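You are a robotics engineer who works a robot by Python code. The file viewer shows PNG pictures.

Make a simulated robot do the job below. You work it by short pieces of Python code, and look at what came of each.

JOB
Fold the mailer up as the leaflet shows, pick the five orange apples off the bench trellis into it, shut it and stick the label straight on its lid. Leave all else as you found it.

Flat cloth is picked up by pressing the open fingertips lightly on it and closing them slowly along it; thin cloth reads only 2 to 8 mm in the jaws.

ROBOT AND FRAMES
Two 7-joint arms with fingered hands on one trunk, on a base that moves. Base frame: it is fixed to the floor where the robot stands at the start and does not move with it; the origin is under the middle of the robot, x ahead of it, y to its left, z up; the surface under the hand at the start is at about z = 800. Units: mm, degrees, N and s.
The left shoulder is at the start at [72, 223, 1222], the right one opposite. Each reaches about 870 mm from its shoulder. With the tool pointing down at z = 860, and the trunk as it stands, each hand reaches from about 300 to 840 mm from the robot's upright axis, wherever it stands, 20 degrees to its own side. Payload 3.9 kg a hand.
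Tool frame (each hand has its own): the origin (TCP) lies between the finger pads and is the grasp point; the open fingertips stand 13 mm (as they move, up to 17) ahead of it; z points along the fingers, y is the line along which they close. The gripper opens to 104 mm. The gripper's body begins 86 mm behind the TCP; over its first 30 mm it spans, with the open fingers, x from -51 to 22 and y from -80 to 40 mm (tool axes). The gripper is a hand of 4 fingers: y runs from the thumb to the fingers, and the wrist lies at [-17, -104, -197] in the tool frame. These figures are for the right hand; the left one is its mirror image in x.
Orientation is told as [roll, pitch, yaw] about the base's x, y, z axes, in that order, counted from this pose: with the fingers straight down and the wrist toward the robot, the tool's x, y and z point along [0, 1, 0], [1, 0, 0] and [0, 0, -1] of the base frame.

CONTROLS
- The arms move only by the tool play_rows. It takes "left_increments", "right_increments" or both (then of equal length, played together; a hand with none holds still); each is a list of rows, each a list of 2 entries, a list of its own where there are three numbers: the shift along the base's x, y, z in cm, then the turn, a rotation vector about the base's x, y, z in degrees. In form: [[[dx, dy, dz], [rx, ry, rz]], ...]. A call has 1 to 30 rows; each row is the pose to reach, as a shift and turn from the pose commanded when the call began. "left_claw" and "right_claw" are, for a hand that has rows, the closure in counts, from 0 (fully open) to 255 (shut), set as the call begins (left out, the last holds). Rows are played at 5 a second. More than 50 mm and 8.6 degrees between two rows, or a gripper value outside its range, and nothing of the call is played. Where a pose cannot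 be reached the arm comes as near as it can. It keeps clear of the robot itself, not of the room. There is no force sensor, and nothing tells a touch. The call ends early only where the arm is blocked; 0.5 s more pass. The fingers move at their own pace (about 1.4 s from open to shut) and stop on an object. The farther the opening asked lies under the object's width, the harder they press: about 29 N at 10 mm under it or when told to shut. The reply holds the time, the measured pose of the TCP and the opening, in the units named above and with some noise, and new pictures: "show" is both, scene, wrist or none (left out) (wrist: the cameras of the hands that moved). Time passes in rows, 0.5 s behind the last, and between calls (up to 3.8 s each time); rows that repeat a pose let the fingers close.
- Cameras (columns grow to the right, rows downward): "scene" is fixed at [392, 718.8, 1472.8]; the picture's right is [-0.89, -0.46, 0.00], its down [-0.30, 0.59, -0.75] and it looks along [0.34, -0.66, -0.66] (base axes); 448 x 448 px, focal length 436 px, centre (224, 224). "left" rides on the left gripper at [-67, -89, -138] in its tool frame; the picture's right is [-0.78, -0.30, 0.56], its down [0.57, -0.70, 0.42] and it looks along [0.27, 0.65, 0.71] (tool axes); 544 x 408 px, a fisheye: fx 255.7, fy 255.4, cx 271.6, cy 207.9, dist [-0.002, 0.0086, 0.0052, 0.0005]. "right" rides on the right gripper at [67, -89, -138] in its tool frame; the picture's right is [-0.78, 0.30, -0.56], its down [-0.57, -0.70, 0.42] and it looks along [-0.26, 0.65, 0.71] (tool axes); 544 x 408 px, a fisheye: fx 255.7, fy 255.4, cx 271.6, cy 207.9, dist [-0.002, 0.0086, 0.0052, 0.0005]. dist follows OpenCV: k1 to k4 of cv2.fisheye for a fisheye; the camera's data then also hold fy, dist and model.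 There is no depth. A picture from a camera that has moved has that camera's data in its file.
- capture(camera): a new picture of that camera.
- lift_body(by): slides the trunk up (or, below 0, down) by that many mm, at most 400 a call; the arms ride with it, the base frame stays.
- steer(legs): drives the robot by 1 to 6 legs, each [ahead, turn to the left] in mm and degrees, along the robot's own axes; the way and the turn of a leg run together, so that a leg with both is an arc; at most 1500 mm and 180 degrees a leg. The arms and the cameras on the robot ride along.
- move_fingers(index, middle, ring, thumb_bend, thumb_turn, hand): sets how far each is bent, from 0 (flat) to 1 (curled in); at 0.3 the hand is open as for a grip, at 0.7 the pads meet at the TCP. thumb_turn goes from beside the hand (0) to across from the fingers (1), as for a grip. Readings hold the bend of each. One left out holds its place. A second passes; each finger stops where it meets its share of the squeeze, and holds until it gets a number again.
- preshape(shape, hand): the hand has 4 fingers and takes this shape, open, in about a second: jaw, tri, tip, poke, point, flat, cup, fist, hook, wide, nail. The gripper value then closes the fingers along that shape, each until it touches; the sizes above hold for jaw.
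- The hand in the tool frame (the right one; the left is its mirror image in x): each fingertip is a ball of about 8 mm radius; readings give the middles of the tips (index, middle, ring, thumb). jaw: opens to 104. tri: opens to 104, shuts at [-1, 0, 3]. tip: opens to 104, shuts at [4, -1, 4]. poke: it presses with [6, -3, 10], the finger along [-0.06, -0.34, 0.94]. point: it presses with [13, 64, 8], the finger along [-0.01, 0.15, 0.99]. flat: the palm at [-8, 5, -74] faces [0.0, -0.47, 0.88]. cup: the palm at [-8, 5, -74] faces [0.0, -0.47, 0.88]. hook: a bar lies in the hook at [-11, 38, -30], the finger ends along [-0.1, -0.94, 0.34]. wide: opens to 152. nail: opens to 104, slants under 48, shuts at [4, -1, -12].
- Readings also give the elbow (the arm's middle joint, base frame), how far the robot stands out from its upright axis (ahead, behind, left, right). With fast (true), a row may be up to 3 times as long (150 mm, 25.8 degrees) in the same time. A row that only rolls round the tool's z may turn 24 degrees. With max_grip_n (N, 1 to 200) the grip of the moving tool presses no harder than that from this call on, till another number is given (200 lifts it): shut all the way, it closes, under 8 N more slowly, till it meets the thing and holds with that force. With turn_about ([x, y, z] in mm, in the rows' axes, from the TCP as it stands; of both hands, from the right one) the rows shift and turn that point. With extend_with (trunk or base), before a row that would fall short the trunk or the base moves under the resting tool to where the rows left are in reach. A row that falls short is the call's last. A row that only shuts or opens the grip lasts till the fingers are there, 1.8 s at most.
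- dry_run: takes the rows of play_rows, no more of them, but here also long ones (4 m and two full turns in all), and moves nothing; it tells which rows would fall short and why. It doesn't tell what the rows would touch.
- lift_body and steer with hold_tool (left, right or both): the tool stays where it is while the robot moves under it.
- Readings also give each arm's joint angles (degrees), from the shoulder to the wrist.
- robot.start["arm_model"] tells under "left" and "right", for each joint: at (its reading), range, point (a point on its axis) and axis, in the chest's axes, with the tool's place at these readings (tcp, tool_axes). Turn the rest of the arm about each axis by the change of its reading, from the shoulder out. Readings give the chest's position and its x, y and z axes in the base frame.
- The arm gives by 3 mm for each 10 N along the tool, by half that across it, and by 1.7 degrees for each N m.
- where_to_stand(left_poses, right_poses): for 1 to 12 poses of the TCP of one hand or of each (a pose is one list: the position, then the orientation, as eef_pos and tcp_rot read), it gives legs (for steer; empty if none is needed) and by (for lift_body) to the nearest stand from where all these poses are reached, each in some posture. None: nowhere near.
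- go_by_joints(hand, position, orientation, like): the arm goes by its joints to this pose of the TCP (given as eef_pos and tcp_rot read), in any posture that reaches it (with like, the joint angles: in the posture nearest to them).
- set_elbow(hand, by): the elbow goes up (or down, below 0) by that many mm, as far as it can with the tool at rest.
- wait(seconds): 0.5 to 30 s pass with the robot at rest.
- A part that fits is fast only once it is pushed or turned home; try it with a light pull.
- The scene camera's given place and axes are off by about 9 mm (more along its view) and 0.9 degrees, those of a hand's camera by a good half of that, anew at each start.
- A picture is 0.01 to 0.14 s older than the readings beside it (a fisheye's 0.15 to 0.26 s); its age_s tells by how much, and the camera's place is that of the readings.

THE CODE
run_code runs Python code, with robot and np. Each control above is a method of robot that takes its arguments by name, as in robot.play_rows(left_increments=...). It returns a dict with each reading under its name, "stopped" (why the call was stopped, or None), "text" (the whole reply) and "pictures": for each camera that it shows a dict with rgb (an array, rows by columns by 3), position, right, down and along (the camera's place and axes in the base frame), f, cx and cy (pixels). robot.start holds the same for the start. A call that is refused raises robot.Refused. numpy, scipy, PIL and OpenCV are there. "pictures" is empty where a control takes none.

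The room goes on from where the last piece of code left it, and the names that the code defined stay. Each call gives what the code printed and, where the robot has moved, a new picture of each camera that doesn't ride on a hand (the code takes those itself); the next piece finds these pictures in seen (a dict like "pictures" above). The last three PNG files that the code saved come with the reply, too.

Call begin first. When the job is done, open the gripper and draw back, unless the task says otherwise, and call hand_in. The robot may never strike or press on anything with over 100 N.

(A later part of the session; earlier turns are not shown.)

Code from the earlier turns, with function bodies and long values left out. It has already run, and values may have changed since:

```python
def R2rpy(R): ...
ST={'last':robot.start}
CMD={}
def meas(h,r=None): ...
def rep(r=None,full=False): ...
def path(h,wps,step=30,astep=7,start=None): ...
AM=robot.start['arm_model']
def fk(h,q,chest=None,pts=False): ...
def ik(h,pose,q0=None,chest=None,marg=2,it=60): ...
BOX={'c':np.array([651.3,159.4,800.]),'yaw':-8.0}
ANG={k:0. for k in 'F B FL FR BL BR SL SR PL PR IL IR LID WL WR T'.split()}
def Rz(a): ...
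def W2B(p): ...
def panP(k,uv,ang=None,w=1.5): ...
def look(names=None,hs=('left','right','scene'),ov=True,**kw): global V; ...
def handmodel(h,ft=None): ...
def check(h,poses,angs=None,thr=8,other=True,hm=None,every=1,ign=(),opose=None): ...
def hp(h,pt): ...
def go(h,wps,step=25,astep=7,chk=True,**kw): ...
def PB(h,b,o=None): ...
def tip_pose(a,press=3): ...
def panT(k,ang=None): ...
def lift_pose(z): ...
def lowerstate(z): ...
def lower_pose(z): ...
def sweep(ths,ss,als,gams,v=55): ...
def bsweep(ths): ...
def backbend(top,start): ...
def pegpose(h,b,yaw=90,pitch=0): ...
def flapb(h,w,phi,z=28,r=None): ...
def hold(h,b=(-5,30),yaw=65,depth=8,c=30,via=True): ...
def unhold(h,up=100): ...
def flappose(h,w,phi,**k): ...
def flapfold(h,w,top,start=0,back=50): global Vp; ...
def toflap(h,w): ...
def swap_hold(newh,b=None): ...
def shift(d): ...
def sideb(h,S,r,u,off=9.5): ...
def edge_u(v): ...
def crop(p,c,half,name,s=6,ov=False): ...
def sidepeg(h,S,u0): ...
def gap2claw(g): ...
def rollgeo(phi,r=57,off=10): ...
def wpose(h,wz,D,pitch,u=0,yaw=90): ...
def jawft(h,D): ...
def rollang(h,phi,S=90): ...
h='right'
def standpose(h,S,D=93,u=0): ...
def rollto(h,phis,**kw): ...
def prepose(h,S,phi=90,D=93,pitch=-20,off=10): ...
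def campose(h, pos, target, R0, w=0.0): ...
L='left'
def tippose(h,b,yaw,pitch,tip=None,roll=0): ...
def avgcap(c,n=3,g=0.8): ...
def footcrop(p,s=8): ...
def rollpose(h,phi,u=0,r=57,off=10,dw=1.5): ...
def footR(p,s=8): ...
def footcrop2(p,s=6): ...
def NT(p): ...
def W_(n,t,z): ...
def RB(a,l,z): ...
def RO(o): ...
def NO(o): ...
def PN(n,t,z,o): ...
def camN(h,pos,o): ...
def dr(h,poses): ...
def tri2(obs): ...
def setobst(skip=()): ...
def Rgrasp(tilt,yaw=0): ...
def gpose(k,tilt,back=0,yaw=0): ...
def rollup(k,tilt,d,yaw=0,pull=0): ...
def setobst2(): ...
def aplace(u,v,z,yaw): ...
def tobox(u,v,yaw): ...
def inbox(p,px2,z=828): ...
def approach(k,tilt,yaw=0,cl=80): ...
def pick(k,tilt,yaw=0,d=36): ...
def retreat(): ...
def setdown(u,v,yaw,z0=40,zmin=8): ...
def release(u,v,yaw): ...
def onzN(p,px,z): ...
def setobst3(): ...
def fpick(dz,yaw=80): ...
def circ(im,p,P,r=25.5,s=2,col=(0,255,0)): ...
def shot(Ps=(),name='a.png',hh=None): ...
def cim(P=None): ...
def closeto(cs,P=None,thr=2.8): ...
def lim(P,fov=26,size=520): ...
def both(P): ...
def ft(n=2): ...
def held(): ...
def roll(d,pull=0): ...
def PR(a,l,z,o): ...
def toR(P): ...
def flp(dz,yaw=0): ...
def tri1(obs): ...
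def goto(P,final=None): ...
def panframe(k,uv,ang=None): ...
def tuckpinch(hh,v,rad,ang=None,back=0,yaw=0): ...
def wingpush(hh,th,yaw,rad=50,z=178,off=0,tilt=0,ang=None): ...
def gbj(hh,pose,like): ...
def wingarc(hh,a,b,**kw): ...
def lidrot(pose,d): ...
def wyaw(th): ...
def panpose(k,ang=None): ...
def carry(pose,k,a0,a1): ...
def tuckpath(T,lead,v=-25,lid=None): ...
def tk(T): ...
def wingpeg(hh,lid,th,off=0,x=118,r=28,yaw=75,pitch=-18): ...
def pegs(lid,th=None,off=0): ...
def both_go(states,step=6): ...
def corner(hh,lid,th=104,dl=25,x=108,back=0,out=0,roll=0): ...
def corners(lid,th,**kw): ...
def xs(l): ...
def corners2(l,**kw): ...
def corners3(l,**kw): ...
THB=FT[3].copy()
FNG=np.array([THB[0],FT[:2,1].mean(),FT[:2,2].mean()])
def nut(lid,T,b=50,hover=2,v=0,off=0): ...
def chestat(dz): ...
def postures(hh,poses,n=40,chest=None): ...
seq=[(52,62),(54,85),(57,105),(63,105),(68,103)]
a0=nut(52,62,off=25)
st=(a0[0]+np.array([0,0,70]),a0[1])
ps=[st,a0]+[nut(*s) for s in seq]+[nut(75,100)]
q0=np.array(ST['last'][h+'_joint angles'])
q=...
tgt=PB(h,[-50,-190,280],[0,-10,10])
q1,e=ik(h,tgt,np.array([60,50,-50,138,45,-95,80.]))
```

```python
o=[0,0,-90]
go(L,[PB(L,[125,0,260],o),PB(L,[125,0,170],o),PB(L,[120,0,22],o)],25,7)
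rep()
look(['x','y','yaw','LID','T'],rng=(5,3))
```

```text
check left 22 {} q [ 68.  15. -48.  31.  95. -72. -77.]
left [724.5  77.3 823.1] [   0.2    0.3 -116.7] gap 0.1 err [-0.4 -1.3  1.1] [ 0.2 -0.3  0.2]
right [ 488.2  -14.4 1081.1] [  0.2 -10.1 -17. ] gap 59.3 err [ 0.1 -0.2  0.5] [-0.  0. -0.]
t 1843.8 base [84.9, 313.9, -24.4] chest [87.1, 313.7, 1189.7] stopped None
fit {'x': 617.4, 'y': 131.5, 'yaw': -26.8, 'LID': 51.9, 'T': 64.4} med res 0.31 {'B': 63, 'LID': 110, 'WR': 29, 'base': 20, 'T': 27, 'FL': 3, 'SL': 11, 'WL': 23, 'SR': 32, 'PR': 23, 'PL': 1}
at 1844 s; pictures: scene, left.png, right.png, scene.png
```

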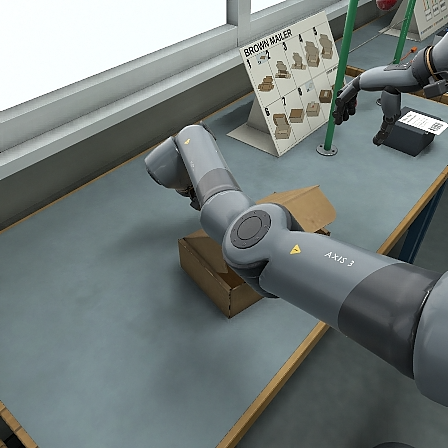

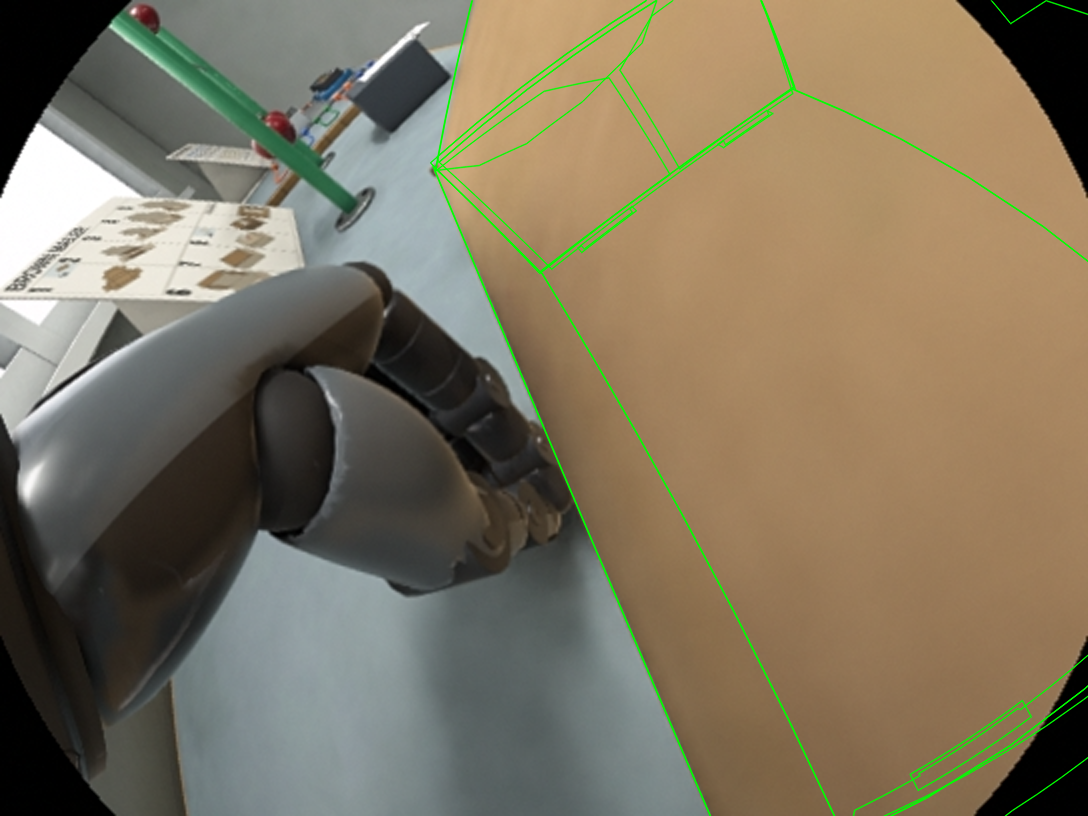

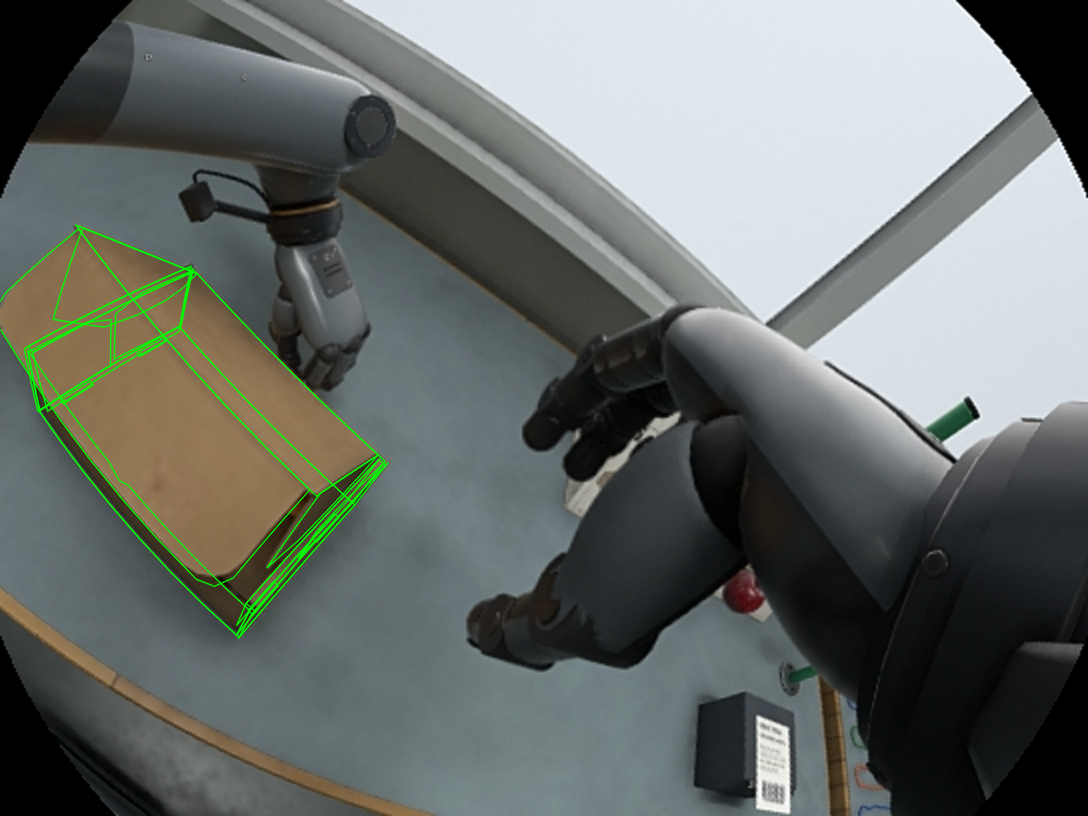

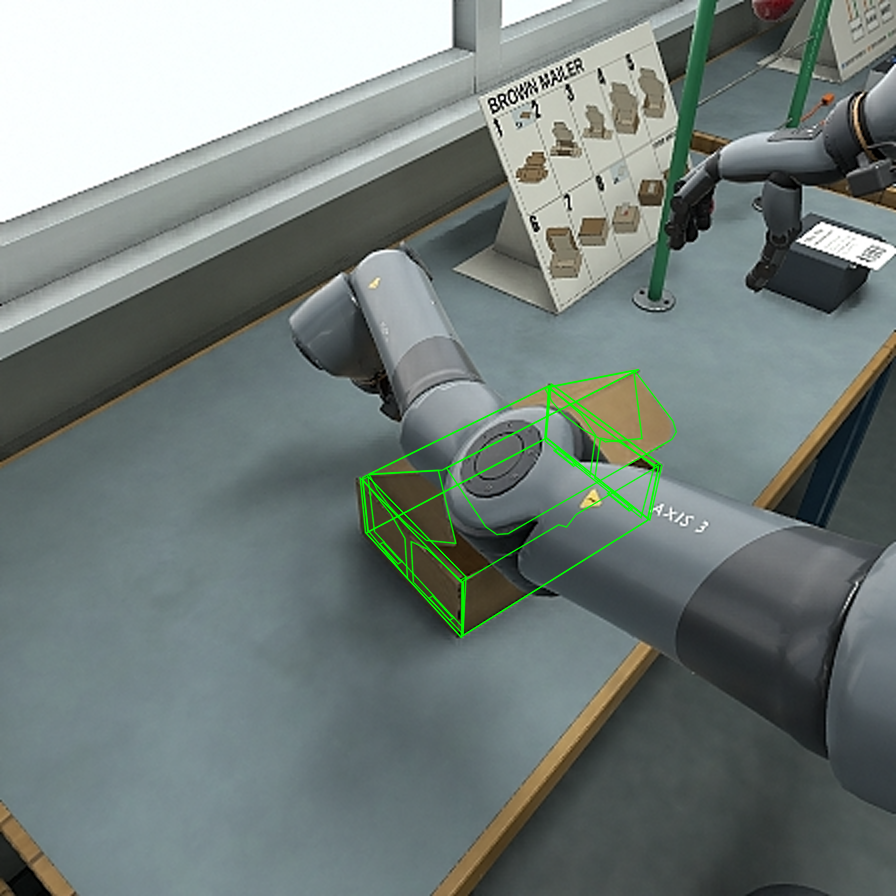

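```python
go(L,[PB(L,[105,0,22],o)],6,7); rep(full=True)
ANG['T']=62.4
a0=nut(52,62,off=25)
wr=path(h,[PB(h,[-50,-60,260],[0,-8,5]),(a0[0]+np.array([0,0,35]),a0[1]),a0],25,7)
wr2=path(h,[nut(*s) for s in seq],25,7,start=a0)
print(len(wr),len(wr2),dr(h,(wr+wr2)[:30])); check(h,wr); check(h,wr+wr2,ign=[x for x in set(handmodel(h)[2]) if x!='cam'])
```

```text
check left 3 {'B/index1': (2.5, 2), 'LID/index1': (2.5, 2), 'inbox/index3': (17.7, 2), 'B/index2': (4.2, 2), 'B/index3': (6.0, 2), 'B/indextip': (6.5, 2), 'B/thumb0': (4.1, 2), 'LID/thumb0': (4.7, 2)} q [ 62.  21. -47.  47.  91. -72. -69.]
left [711.2  82.  823.4] [   0.2    0.3 -116.7] gap 0.1 err [ 0.1 -2.2  1.4] [ 0.2 -0.3  0.1]
   j [62.3, 22.0, -49.2, 47.9, 92.9, -70.7, -68.5] elb [515.8, 398.5, 1089.4] bend [0.71, 0.71, 0.71, 0.7, 1.0] tips [[-7.3, 5.5, 2.6], [10.2, 4.1, 4.1], [30.8, 3.5, -0.1], [0.6, -0.7, 1.6]]
right [ 488.2  -14.1 1081. ] [  0.2 -10.1 -17. ] gap 59.3 err [0.1 0.2 0.5] [-0.  0. -0.]
   j [35.7, 60.1, -28.9, 143.9, 39.3, -91.6, 61.4] elb [113.1, -193.9, 1093.4] bend [0.47, 0.47, 0.47, 0.48, 0.99] tips [[9.2, 37.1, 4.3], [-10.3, 37.5, 4.0], [-32.9, 38.0, 0.2], [-0.6, -38.9, 3.8]]
t 1845.3 base [84.9, 313.9, -24.4] chest [88.1, 314.6, 1192.3] stopped None
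11 7 ok
check right 11 {'other:fore/index2': (36.2, 8), 'other:fore/index1': (36.2, 9)} q [  55.   26.  -66.  122.   13. -107.   86.]
check right 18 {'other:fore/index2': (36.2, 8), 'other:fore/index1': (36.2, 9), 'other:fore/cam': (31.7, 12)} q [ 50.  28. -87. 113. -18. -96. 100.]
at 1845 s; pictures: scene
```

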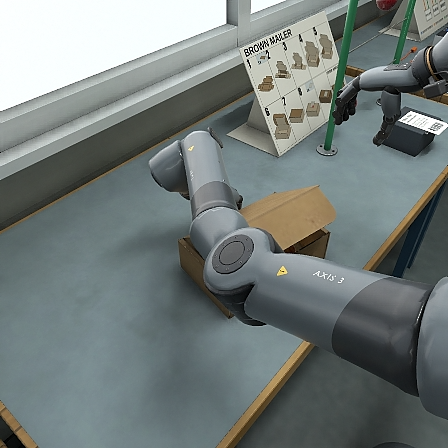

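```python
VV=-5
a0=nut(52,62,off=25,v=VV)
go(h,[PB(h,[-50,-60,260],[0,-8,5]),(a0[0]+np.array([0,0,35]),a0[1]),a0],25,7)
go(h,[nut(52,62,off=4,v=VV)],6,5,chk=False); rep(full=True)
look(['LID','T'],rng=(5,3))
```

```text
check right 11 {} q [  55.   27.  -66.  123.   13. -107.   86.]
left [710.8  82.4 823.4] [   0.2    0.3 -116.7] gap 0.1 err [-0.3 -1.8  1.4] [ 0.2 -0.3  0.1]
   j [62.1, 22.4, -49.2, 48.6, 92.9, -70.8, -68.1] elb [514.5, 402.0, 1091.9] bend [0.71, 0.71, 0.71, 0.7, 1.0] tips [[-7.3, 5.5, 2.6], [10.2, 4.1, 4.1], [30.8, 3.5, -0.1], [0.6, -0.7, 1.6]]
right [567.  152.3 977.7] [ -0.3  -5.6 -26.6] gap 59.3 err [ 0.1  0.3 -1.2] [-0.1  0.4  0.2]
   j [56.6, 28.3, -65.6, 119.7, 21.3, -103.5, 86.7] elb [272.6, -91.3, 1065.6] bend [0.47, 0.47, 0.47, 0.48, 0.99] tips [[9.2, 37.1, 4.3], [-10.3, 37.5, 4.0], [-32.9, 38.0, 0.2], [-0.6, -38.9, 3.8]]
t 1849.4 base [84.9, 313.9, -24.4] chest [87.1, 313.3, 1188.4] stopped None
fit {'LID': 51.6, 'T': 67.2} med res 0.55 {'B': 41, 'LID': 70, 'WR': 12, 'T': 33, 'SL': 7, 'PL': 1, 'WL': 23, 'FR': 17, 'SR': 21, 'base': 2, 'F': 13}
at 1850 s; pictures: scene, left.png, right.png, scene.png
```

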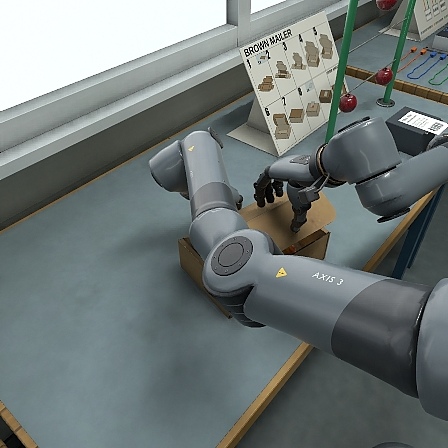

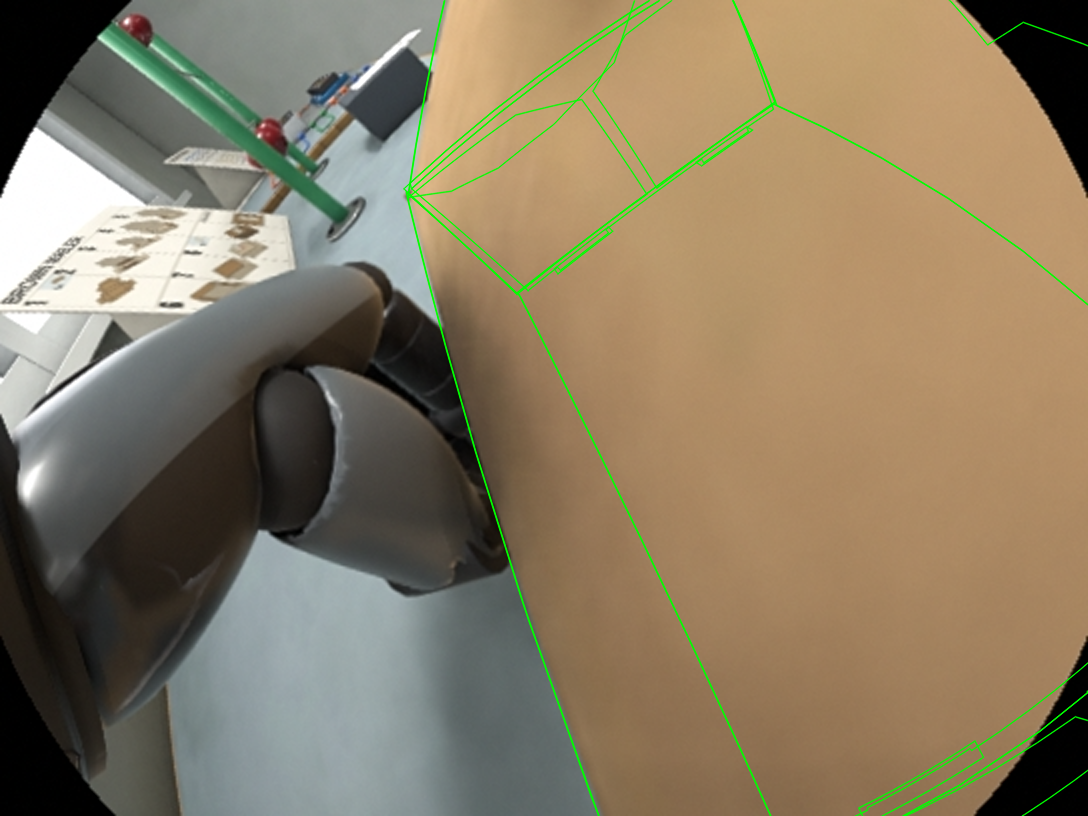

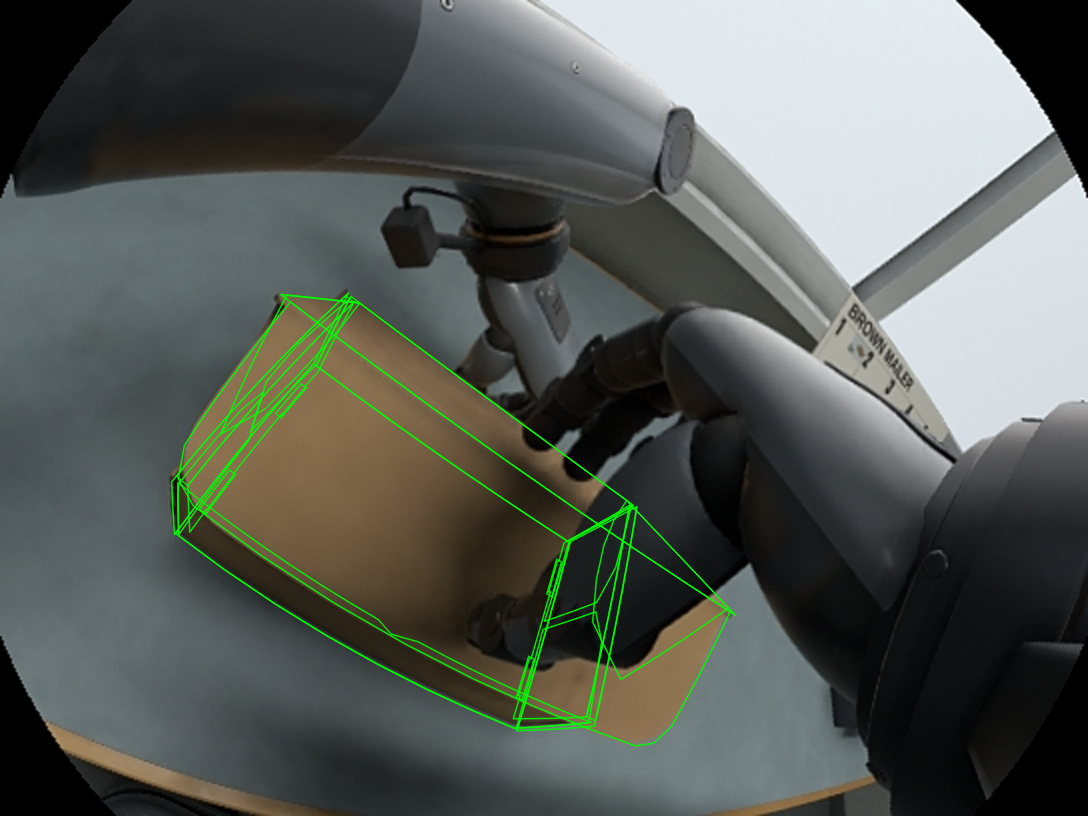

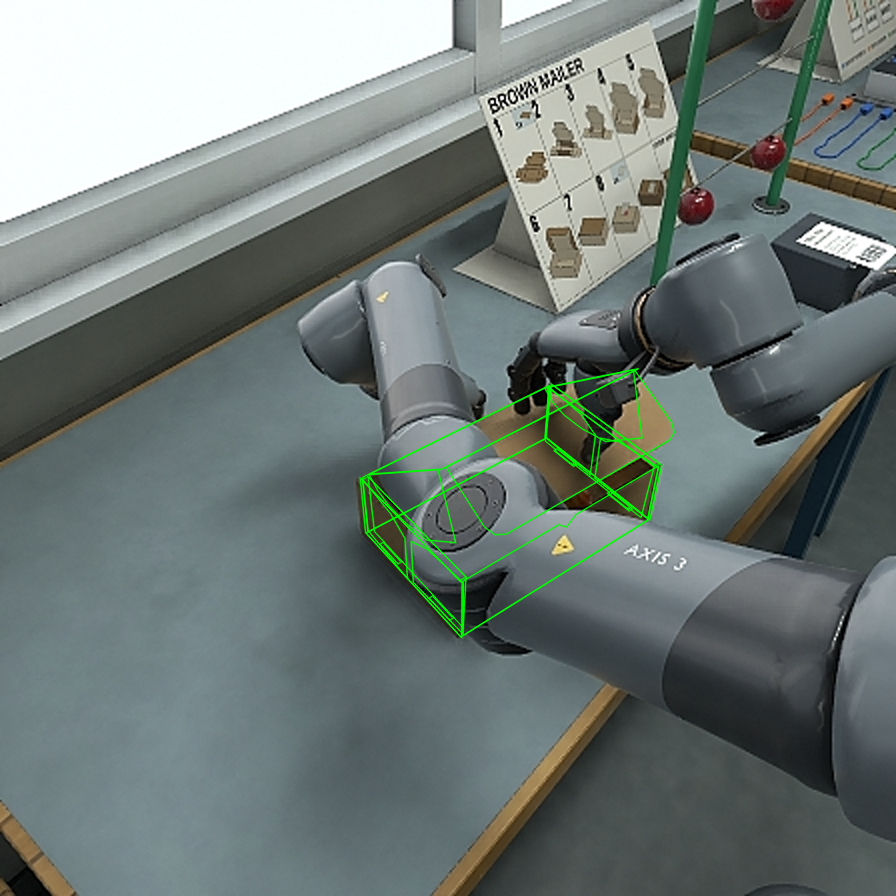

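```python
def nutgo(seq,step=5,**kw):
    go(h,[nut(l_,t_,v=VV,**kw) for l_,t_ in seq],step,3,chk=False)
    print({hh:np.round(Rz(BOX['yaw']).T@(meas(hh)[0]-CMD[hh][0]),1).tolist() for hh in (h,L)},ST['last']['right_fingertips'])
nutgo([(52,64),(52,75),(53,85)])
ANG['LID']=54;ANG['T']=83
look(['LID','T'],rng=(12,8,5,3),keys=['LID','T'])
```

```text
{'right': [-3.0, 0.8, -0.9], 'left': [0.1, -1.5, 1.6]} [[9.2, 37.1, 4.3], [-10.3, 37.5, 4.0], [-32.9, 38.0, 0.2], [0.4, -39.7, 3.4]]
fit {'LID': 53.9, 'T': 80.4} med res 0.5 {'LID': 70, 'T': 32}
at 1852 s; pictures: scene, left.png, right.png, scene.png
```

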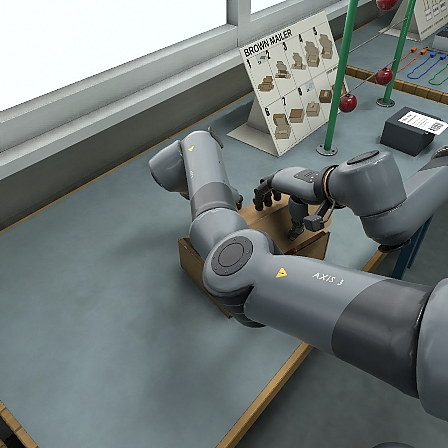

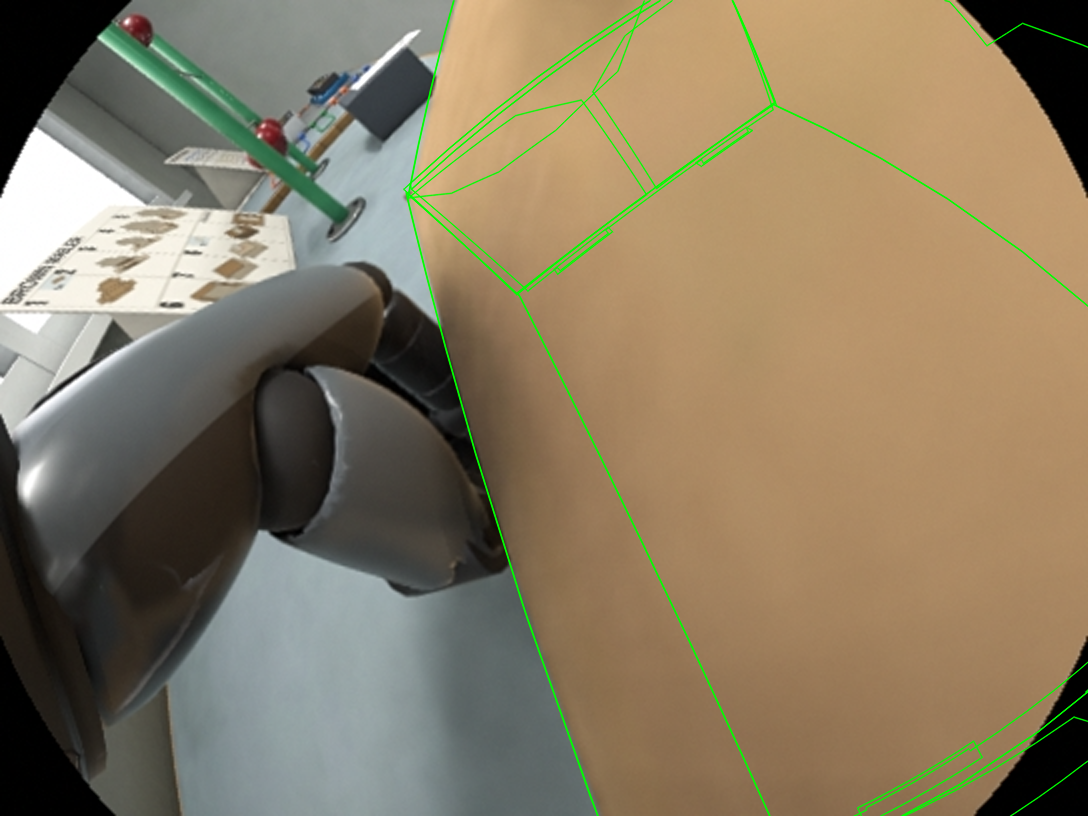

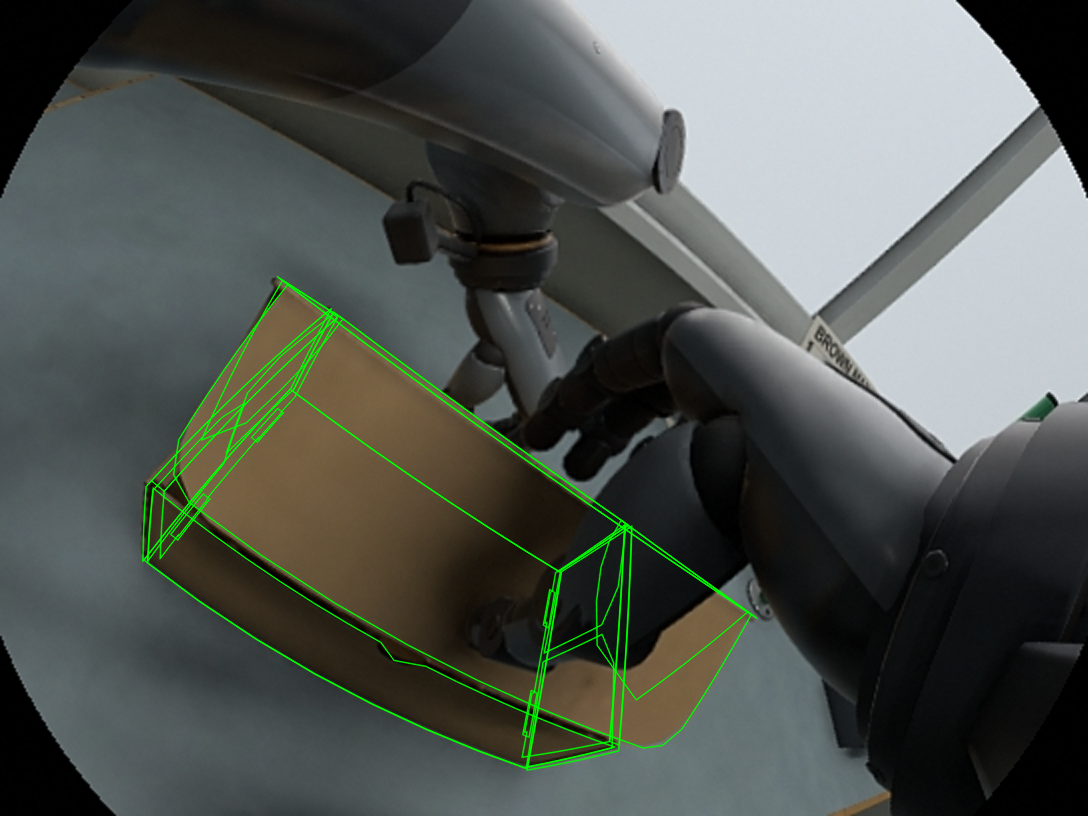

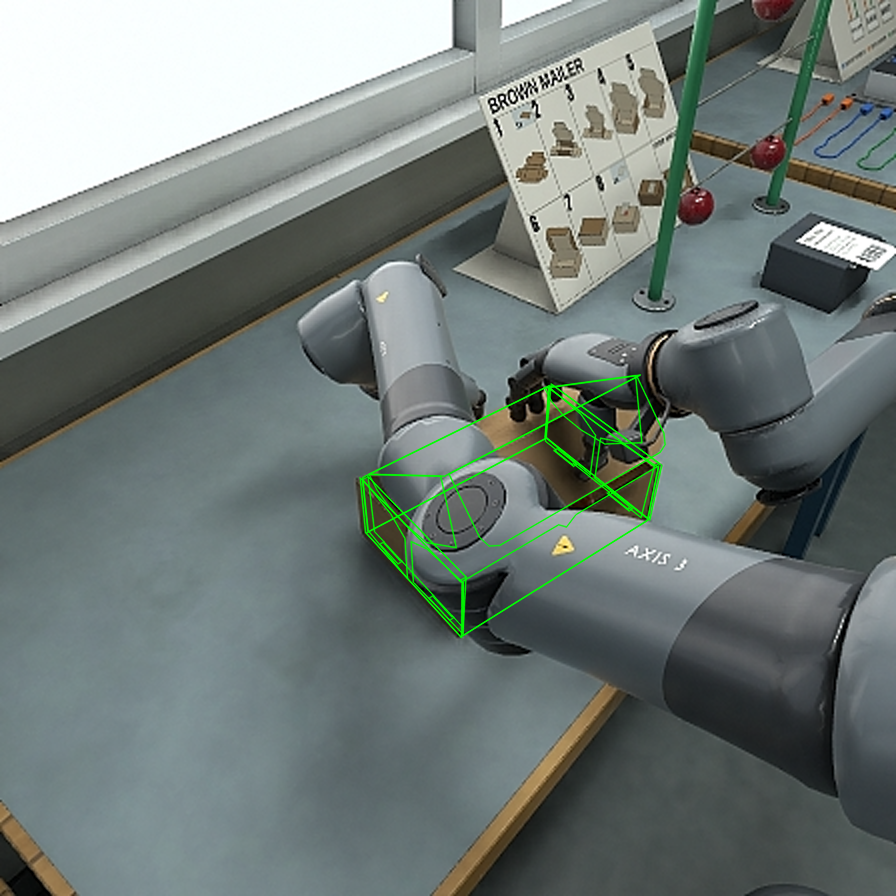

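```python
nutgo([(54,97),(56,110)])
ANG['LID']=57;ANG['T']=102
look(['LID','T'],rng=(12,8,5,3),keys=['LID','T'])
print('tip',np.round(W2B(panP('T',(391,0))[0]),1))
```

```text
{'right': [-0.8, -0.3, -1.3], 'left': [0.1, -1.6, 1.6]} [[9.2, 37.1, 4.3], [-10.3, 37.5, 4.0], [-32.9, 38.0, 0.2], [0.4, -39.7, 3.4]]
fit {'LID': 56.6, 'T': 107.0} med res 0.5 {'LID': 45, 'T': 24}
tip [-70.4   0.   98.5]
at 1855 s; pictures: scene, left.png, right.png, scene.png
```

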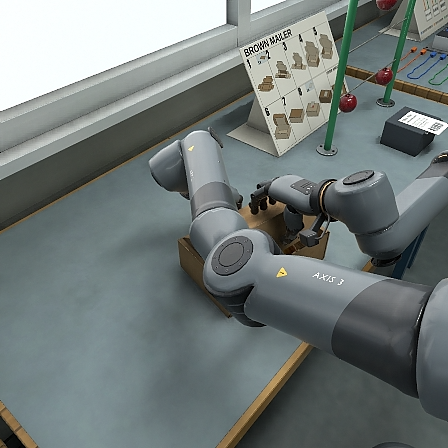

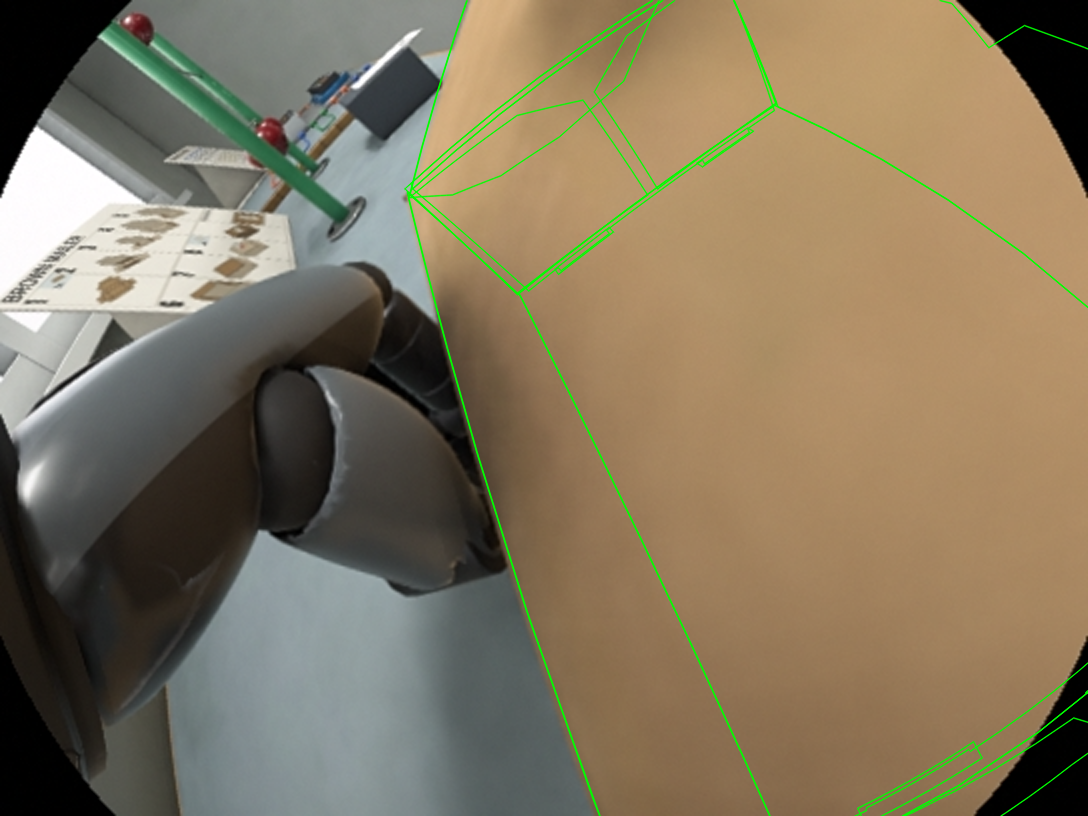

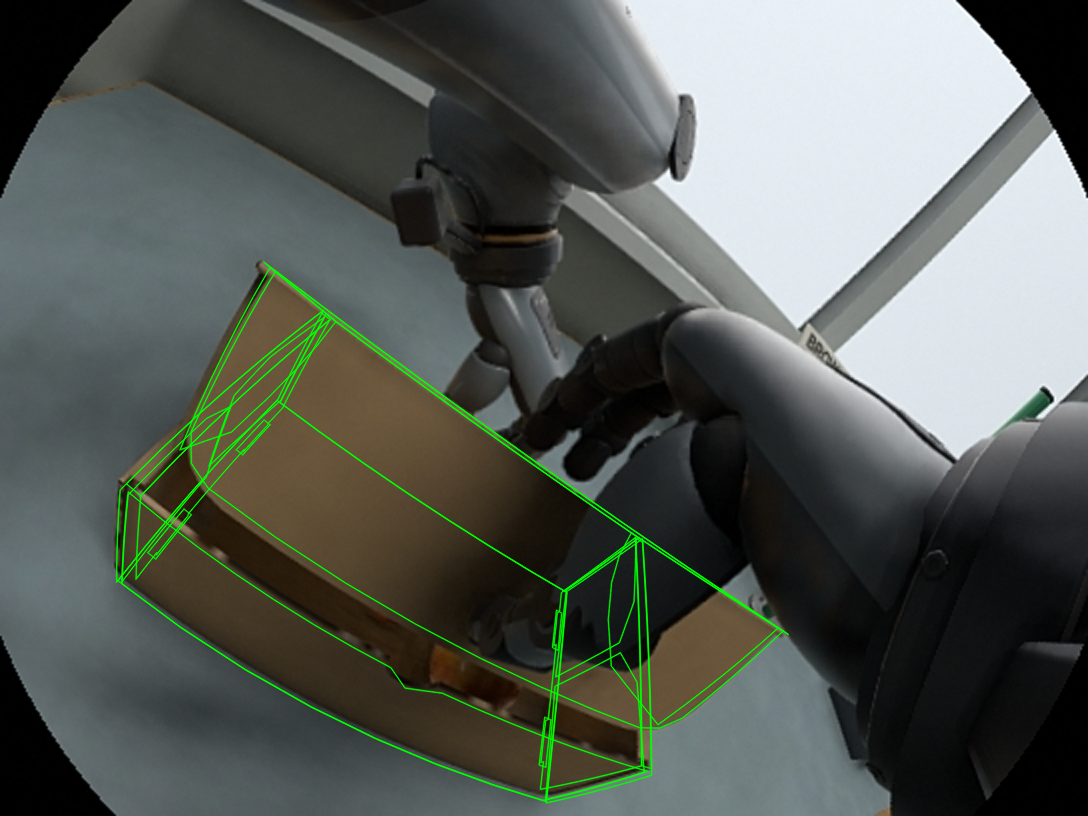

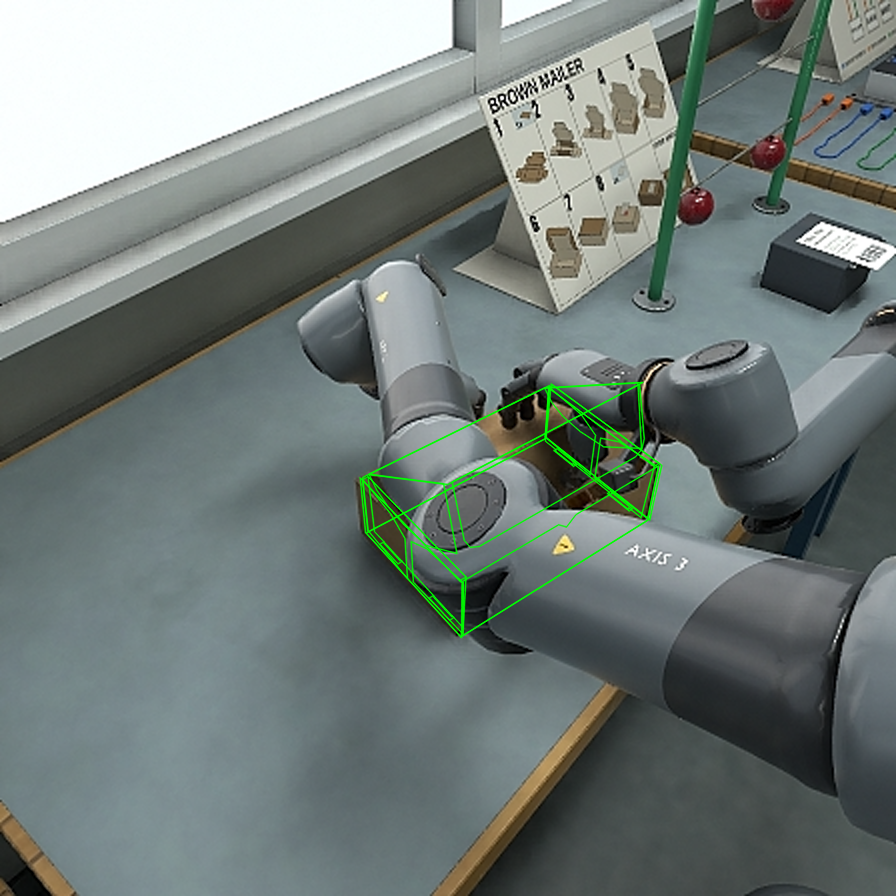

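```python
nutgo([(62,109),(68,106)],step=4)
ANG['LID']=67;ANG['T']=104
look(['LID','T'],rng=(12,8,5,3),keys=['LID','T'])
print('tip',np.round(W2B(panP('T',(391,0))[0]),1))
```

```text
{'right': [-0.6, 0.9, 1.7], 'left': [0.3, -1.6, 1.5]} [[9.7, 39.6, 4.3], [-11.2, 39.8, 3.9], [-32.9, 38.0, 0.2], [0.0, -39.0, 3.2]]
fit {'LID': 64.4, 'T': 106.9} med res 1.0 {'LID': 46, 'T': 19}
tip [-71.6   0.   77.7]
at 1857 s; pictures: scene, left.png, right.png, scene.png
```

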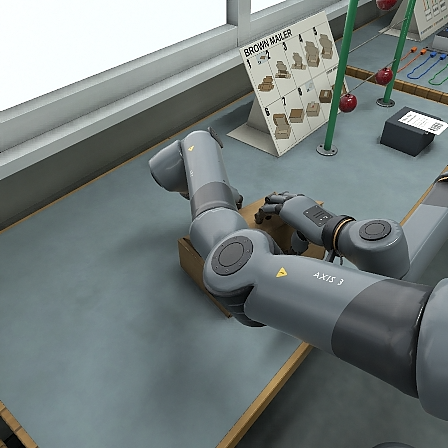

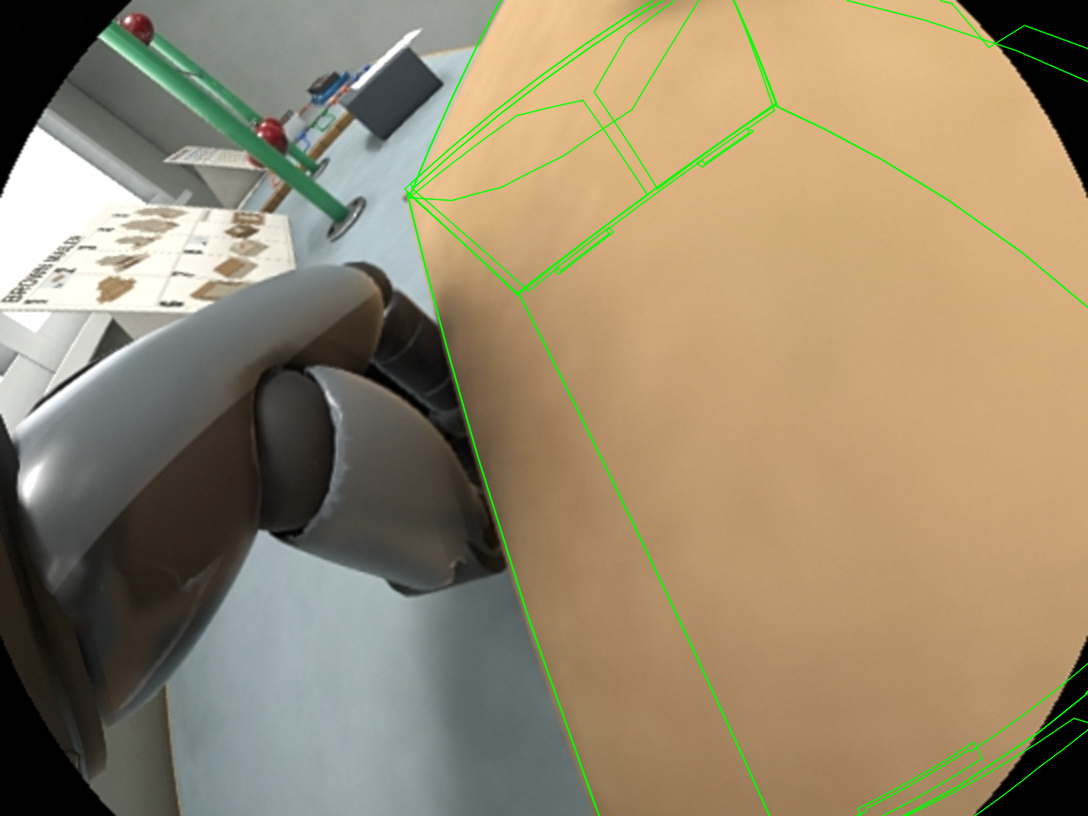

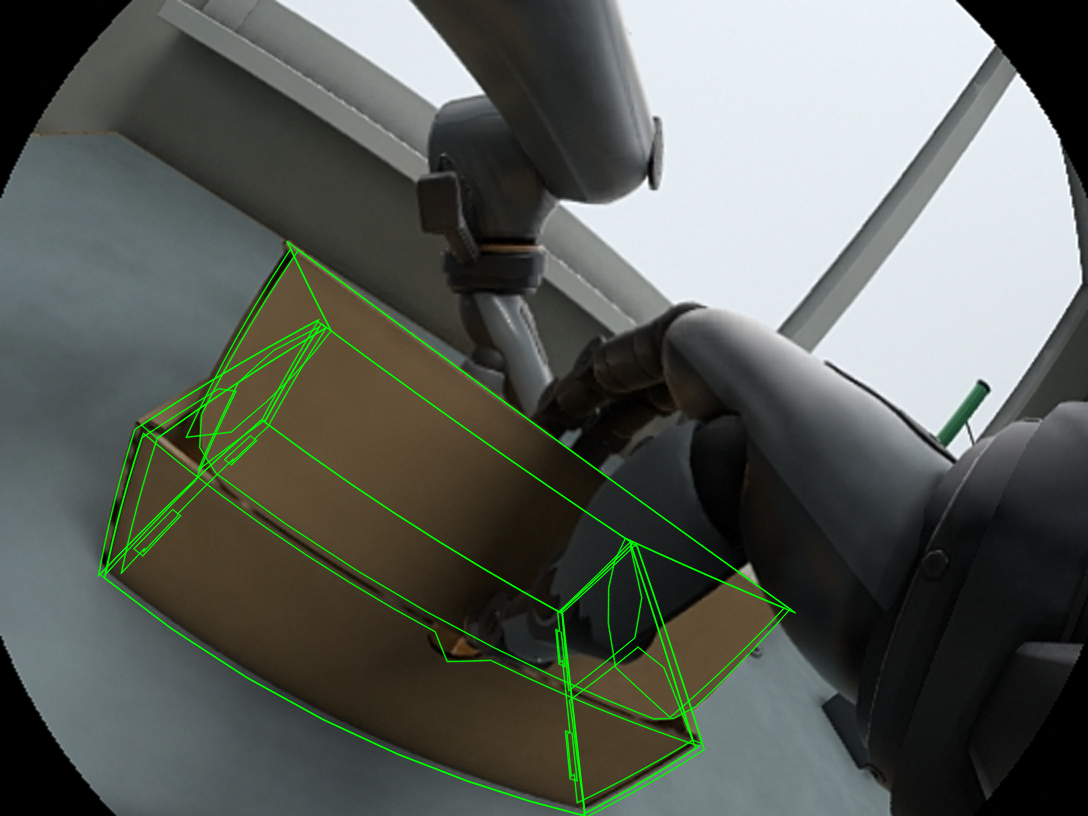

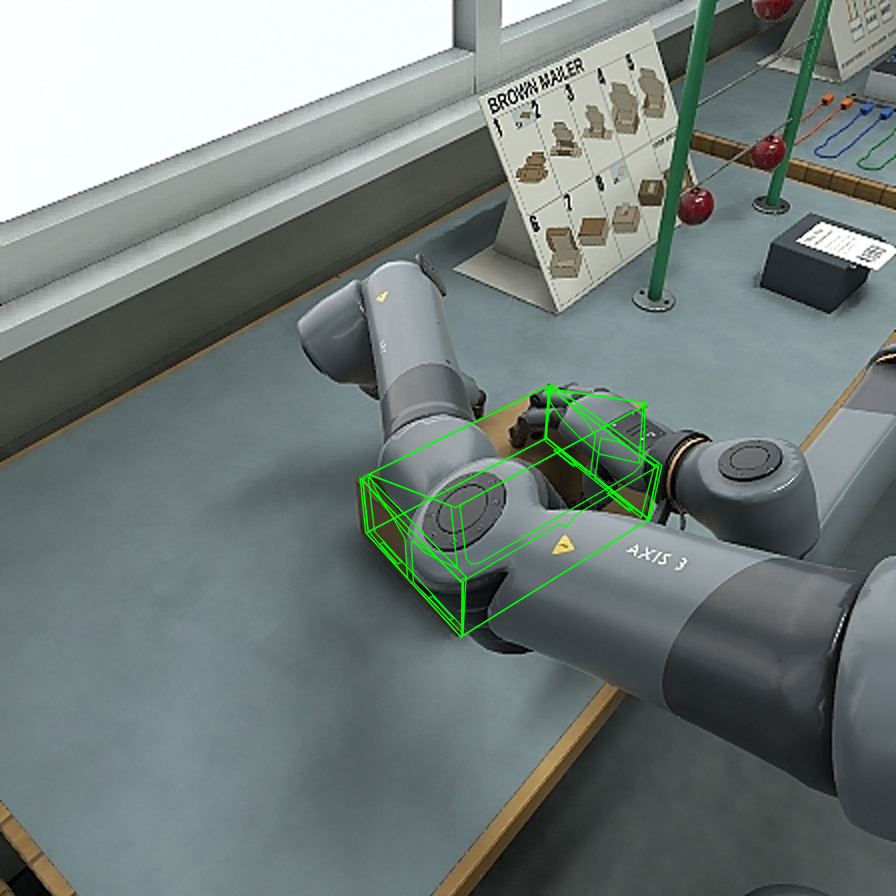

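```python
for a in [(72,104,42),(77,100,30)]:
    ps=nut(a[0],a[1],b=a[2],v=VV); print(np.round(W2B(ps[0]),1),np.round(R2rpy(ps[1]),1),'thumb',np.round(W2B(ps[0]+ps[1]@THB),1),'fing',np.round(W2B(ps[0]+ps[1]@FNG),1))
go(h,[nut(72,104,b=42,v=VV)],3,3,chk=False)
print({hh:np.round(Rz(BOX['yaw']).T@(meas(hh)[0]-CMD[hh][0]),1).tolist() for hh in (h,L)},ST['last']['right_fingertips'])
ANG['LID']=69;ANG['T']=103
look(['LID','T'],rng=(12,8,5,3),keys=['LID','T'])
print('tip',np.round(W2B(panP('T',(391,0))[0]),1))
```

```text
[-47.8  -4.4 110.3] [  0.  -27.3 -26.8] thumb [-80.6  -5.   89.2] fing [-12.7  -5.  123.7]
[-47.9  -4.4 104.9] [  0.  -20.7 -26.8] thumb [-83.   -5.   87.6] fing [-11.6  -5.  114.2]
{'right': [-2.3, 1.1, 8.4], 'left': [-0.3, -1.5, 1.8]} [[11.5, 40.6, 4.1], [-10.8, 40.6, 3.0], [-32.8, 37.5, 0.2], [-0.2, -35.9, 2.3]]
fit {'LID': 64.7, 'T': 103.6} med res 0.5 {'LID': 49, 'T': 21}
tip [-75.7   0.   77.7]
at 1859 s; pictures: scene, left.png, right.png, scene.png
```

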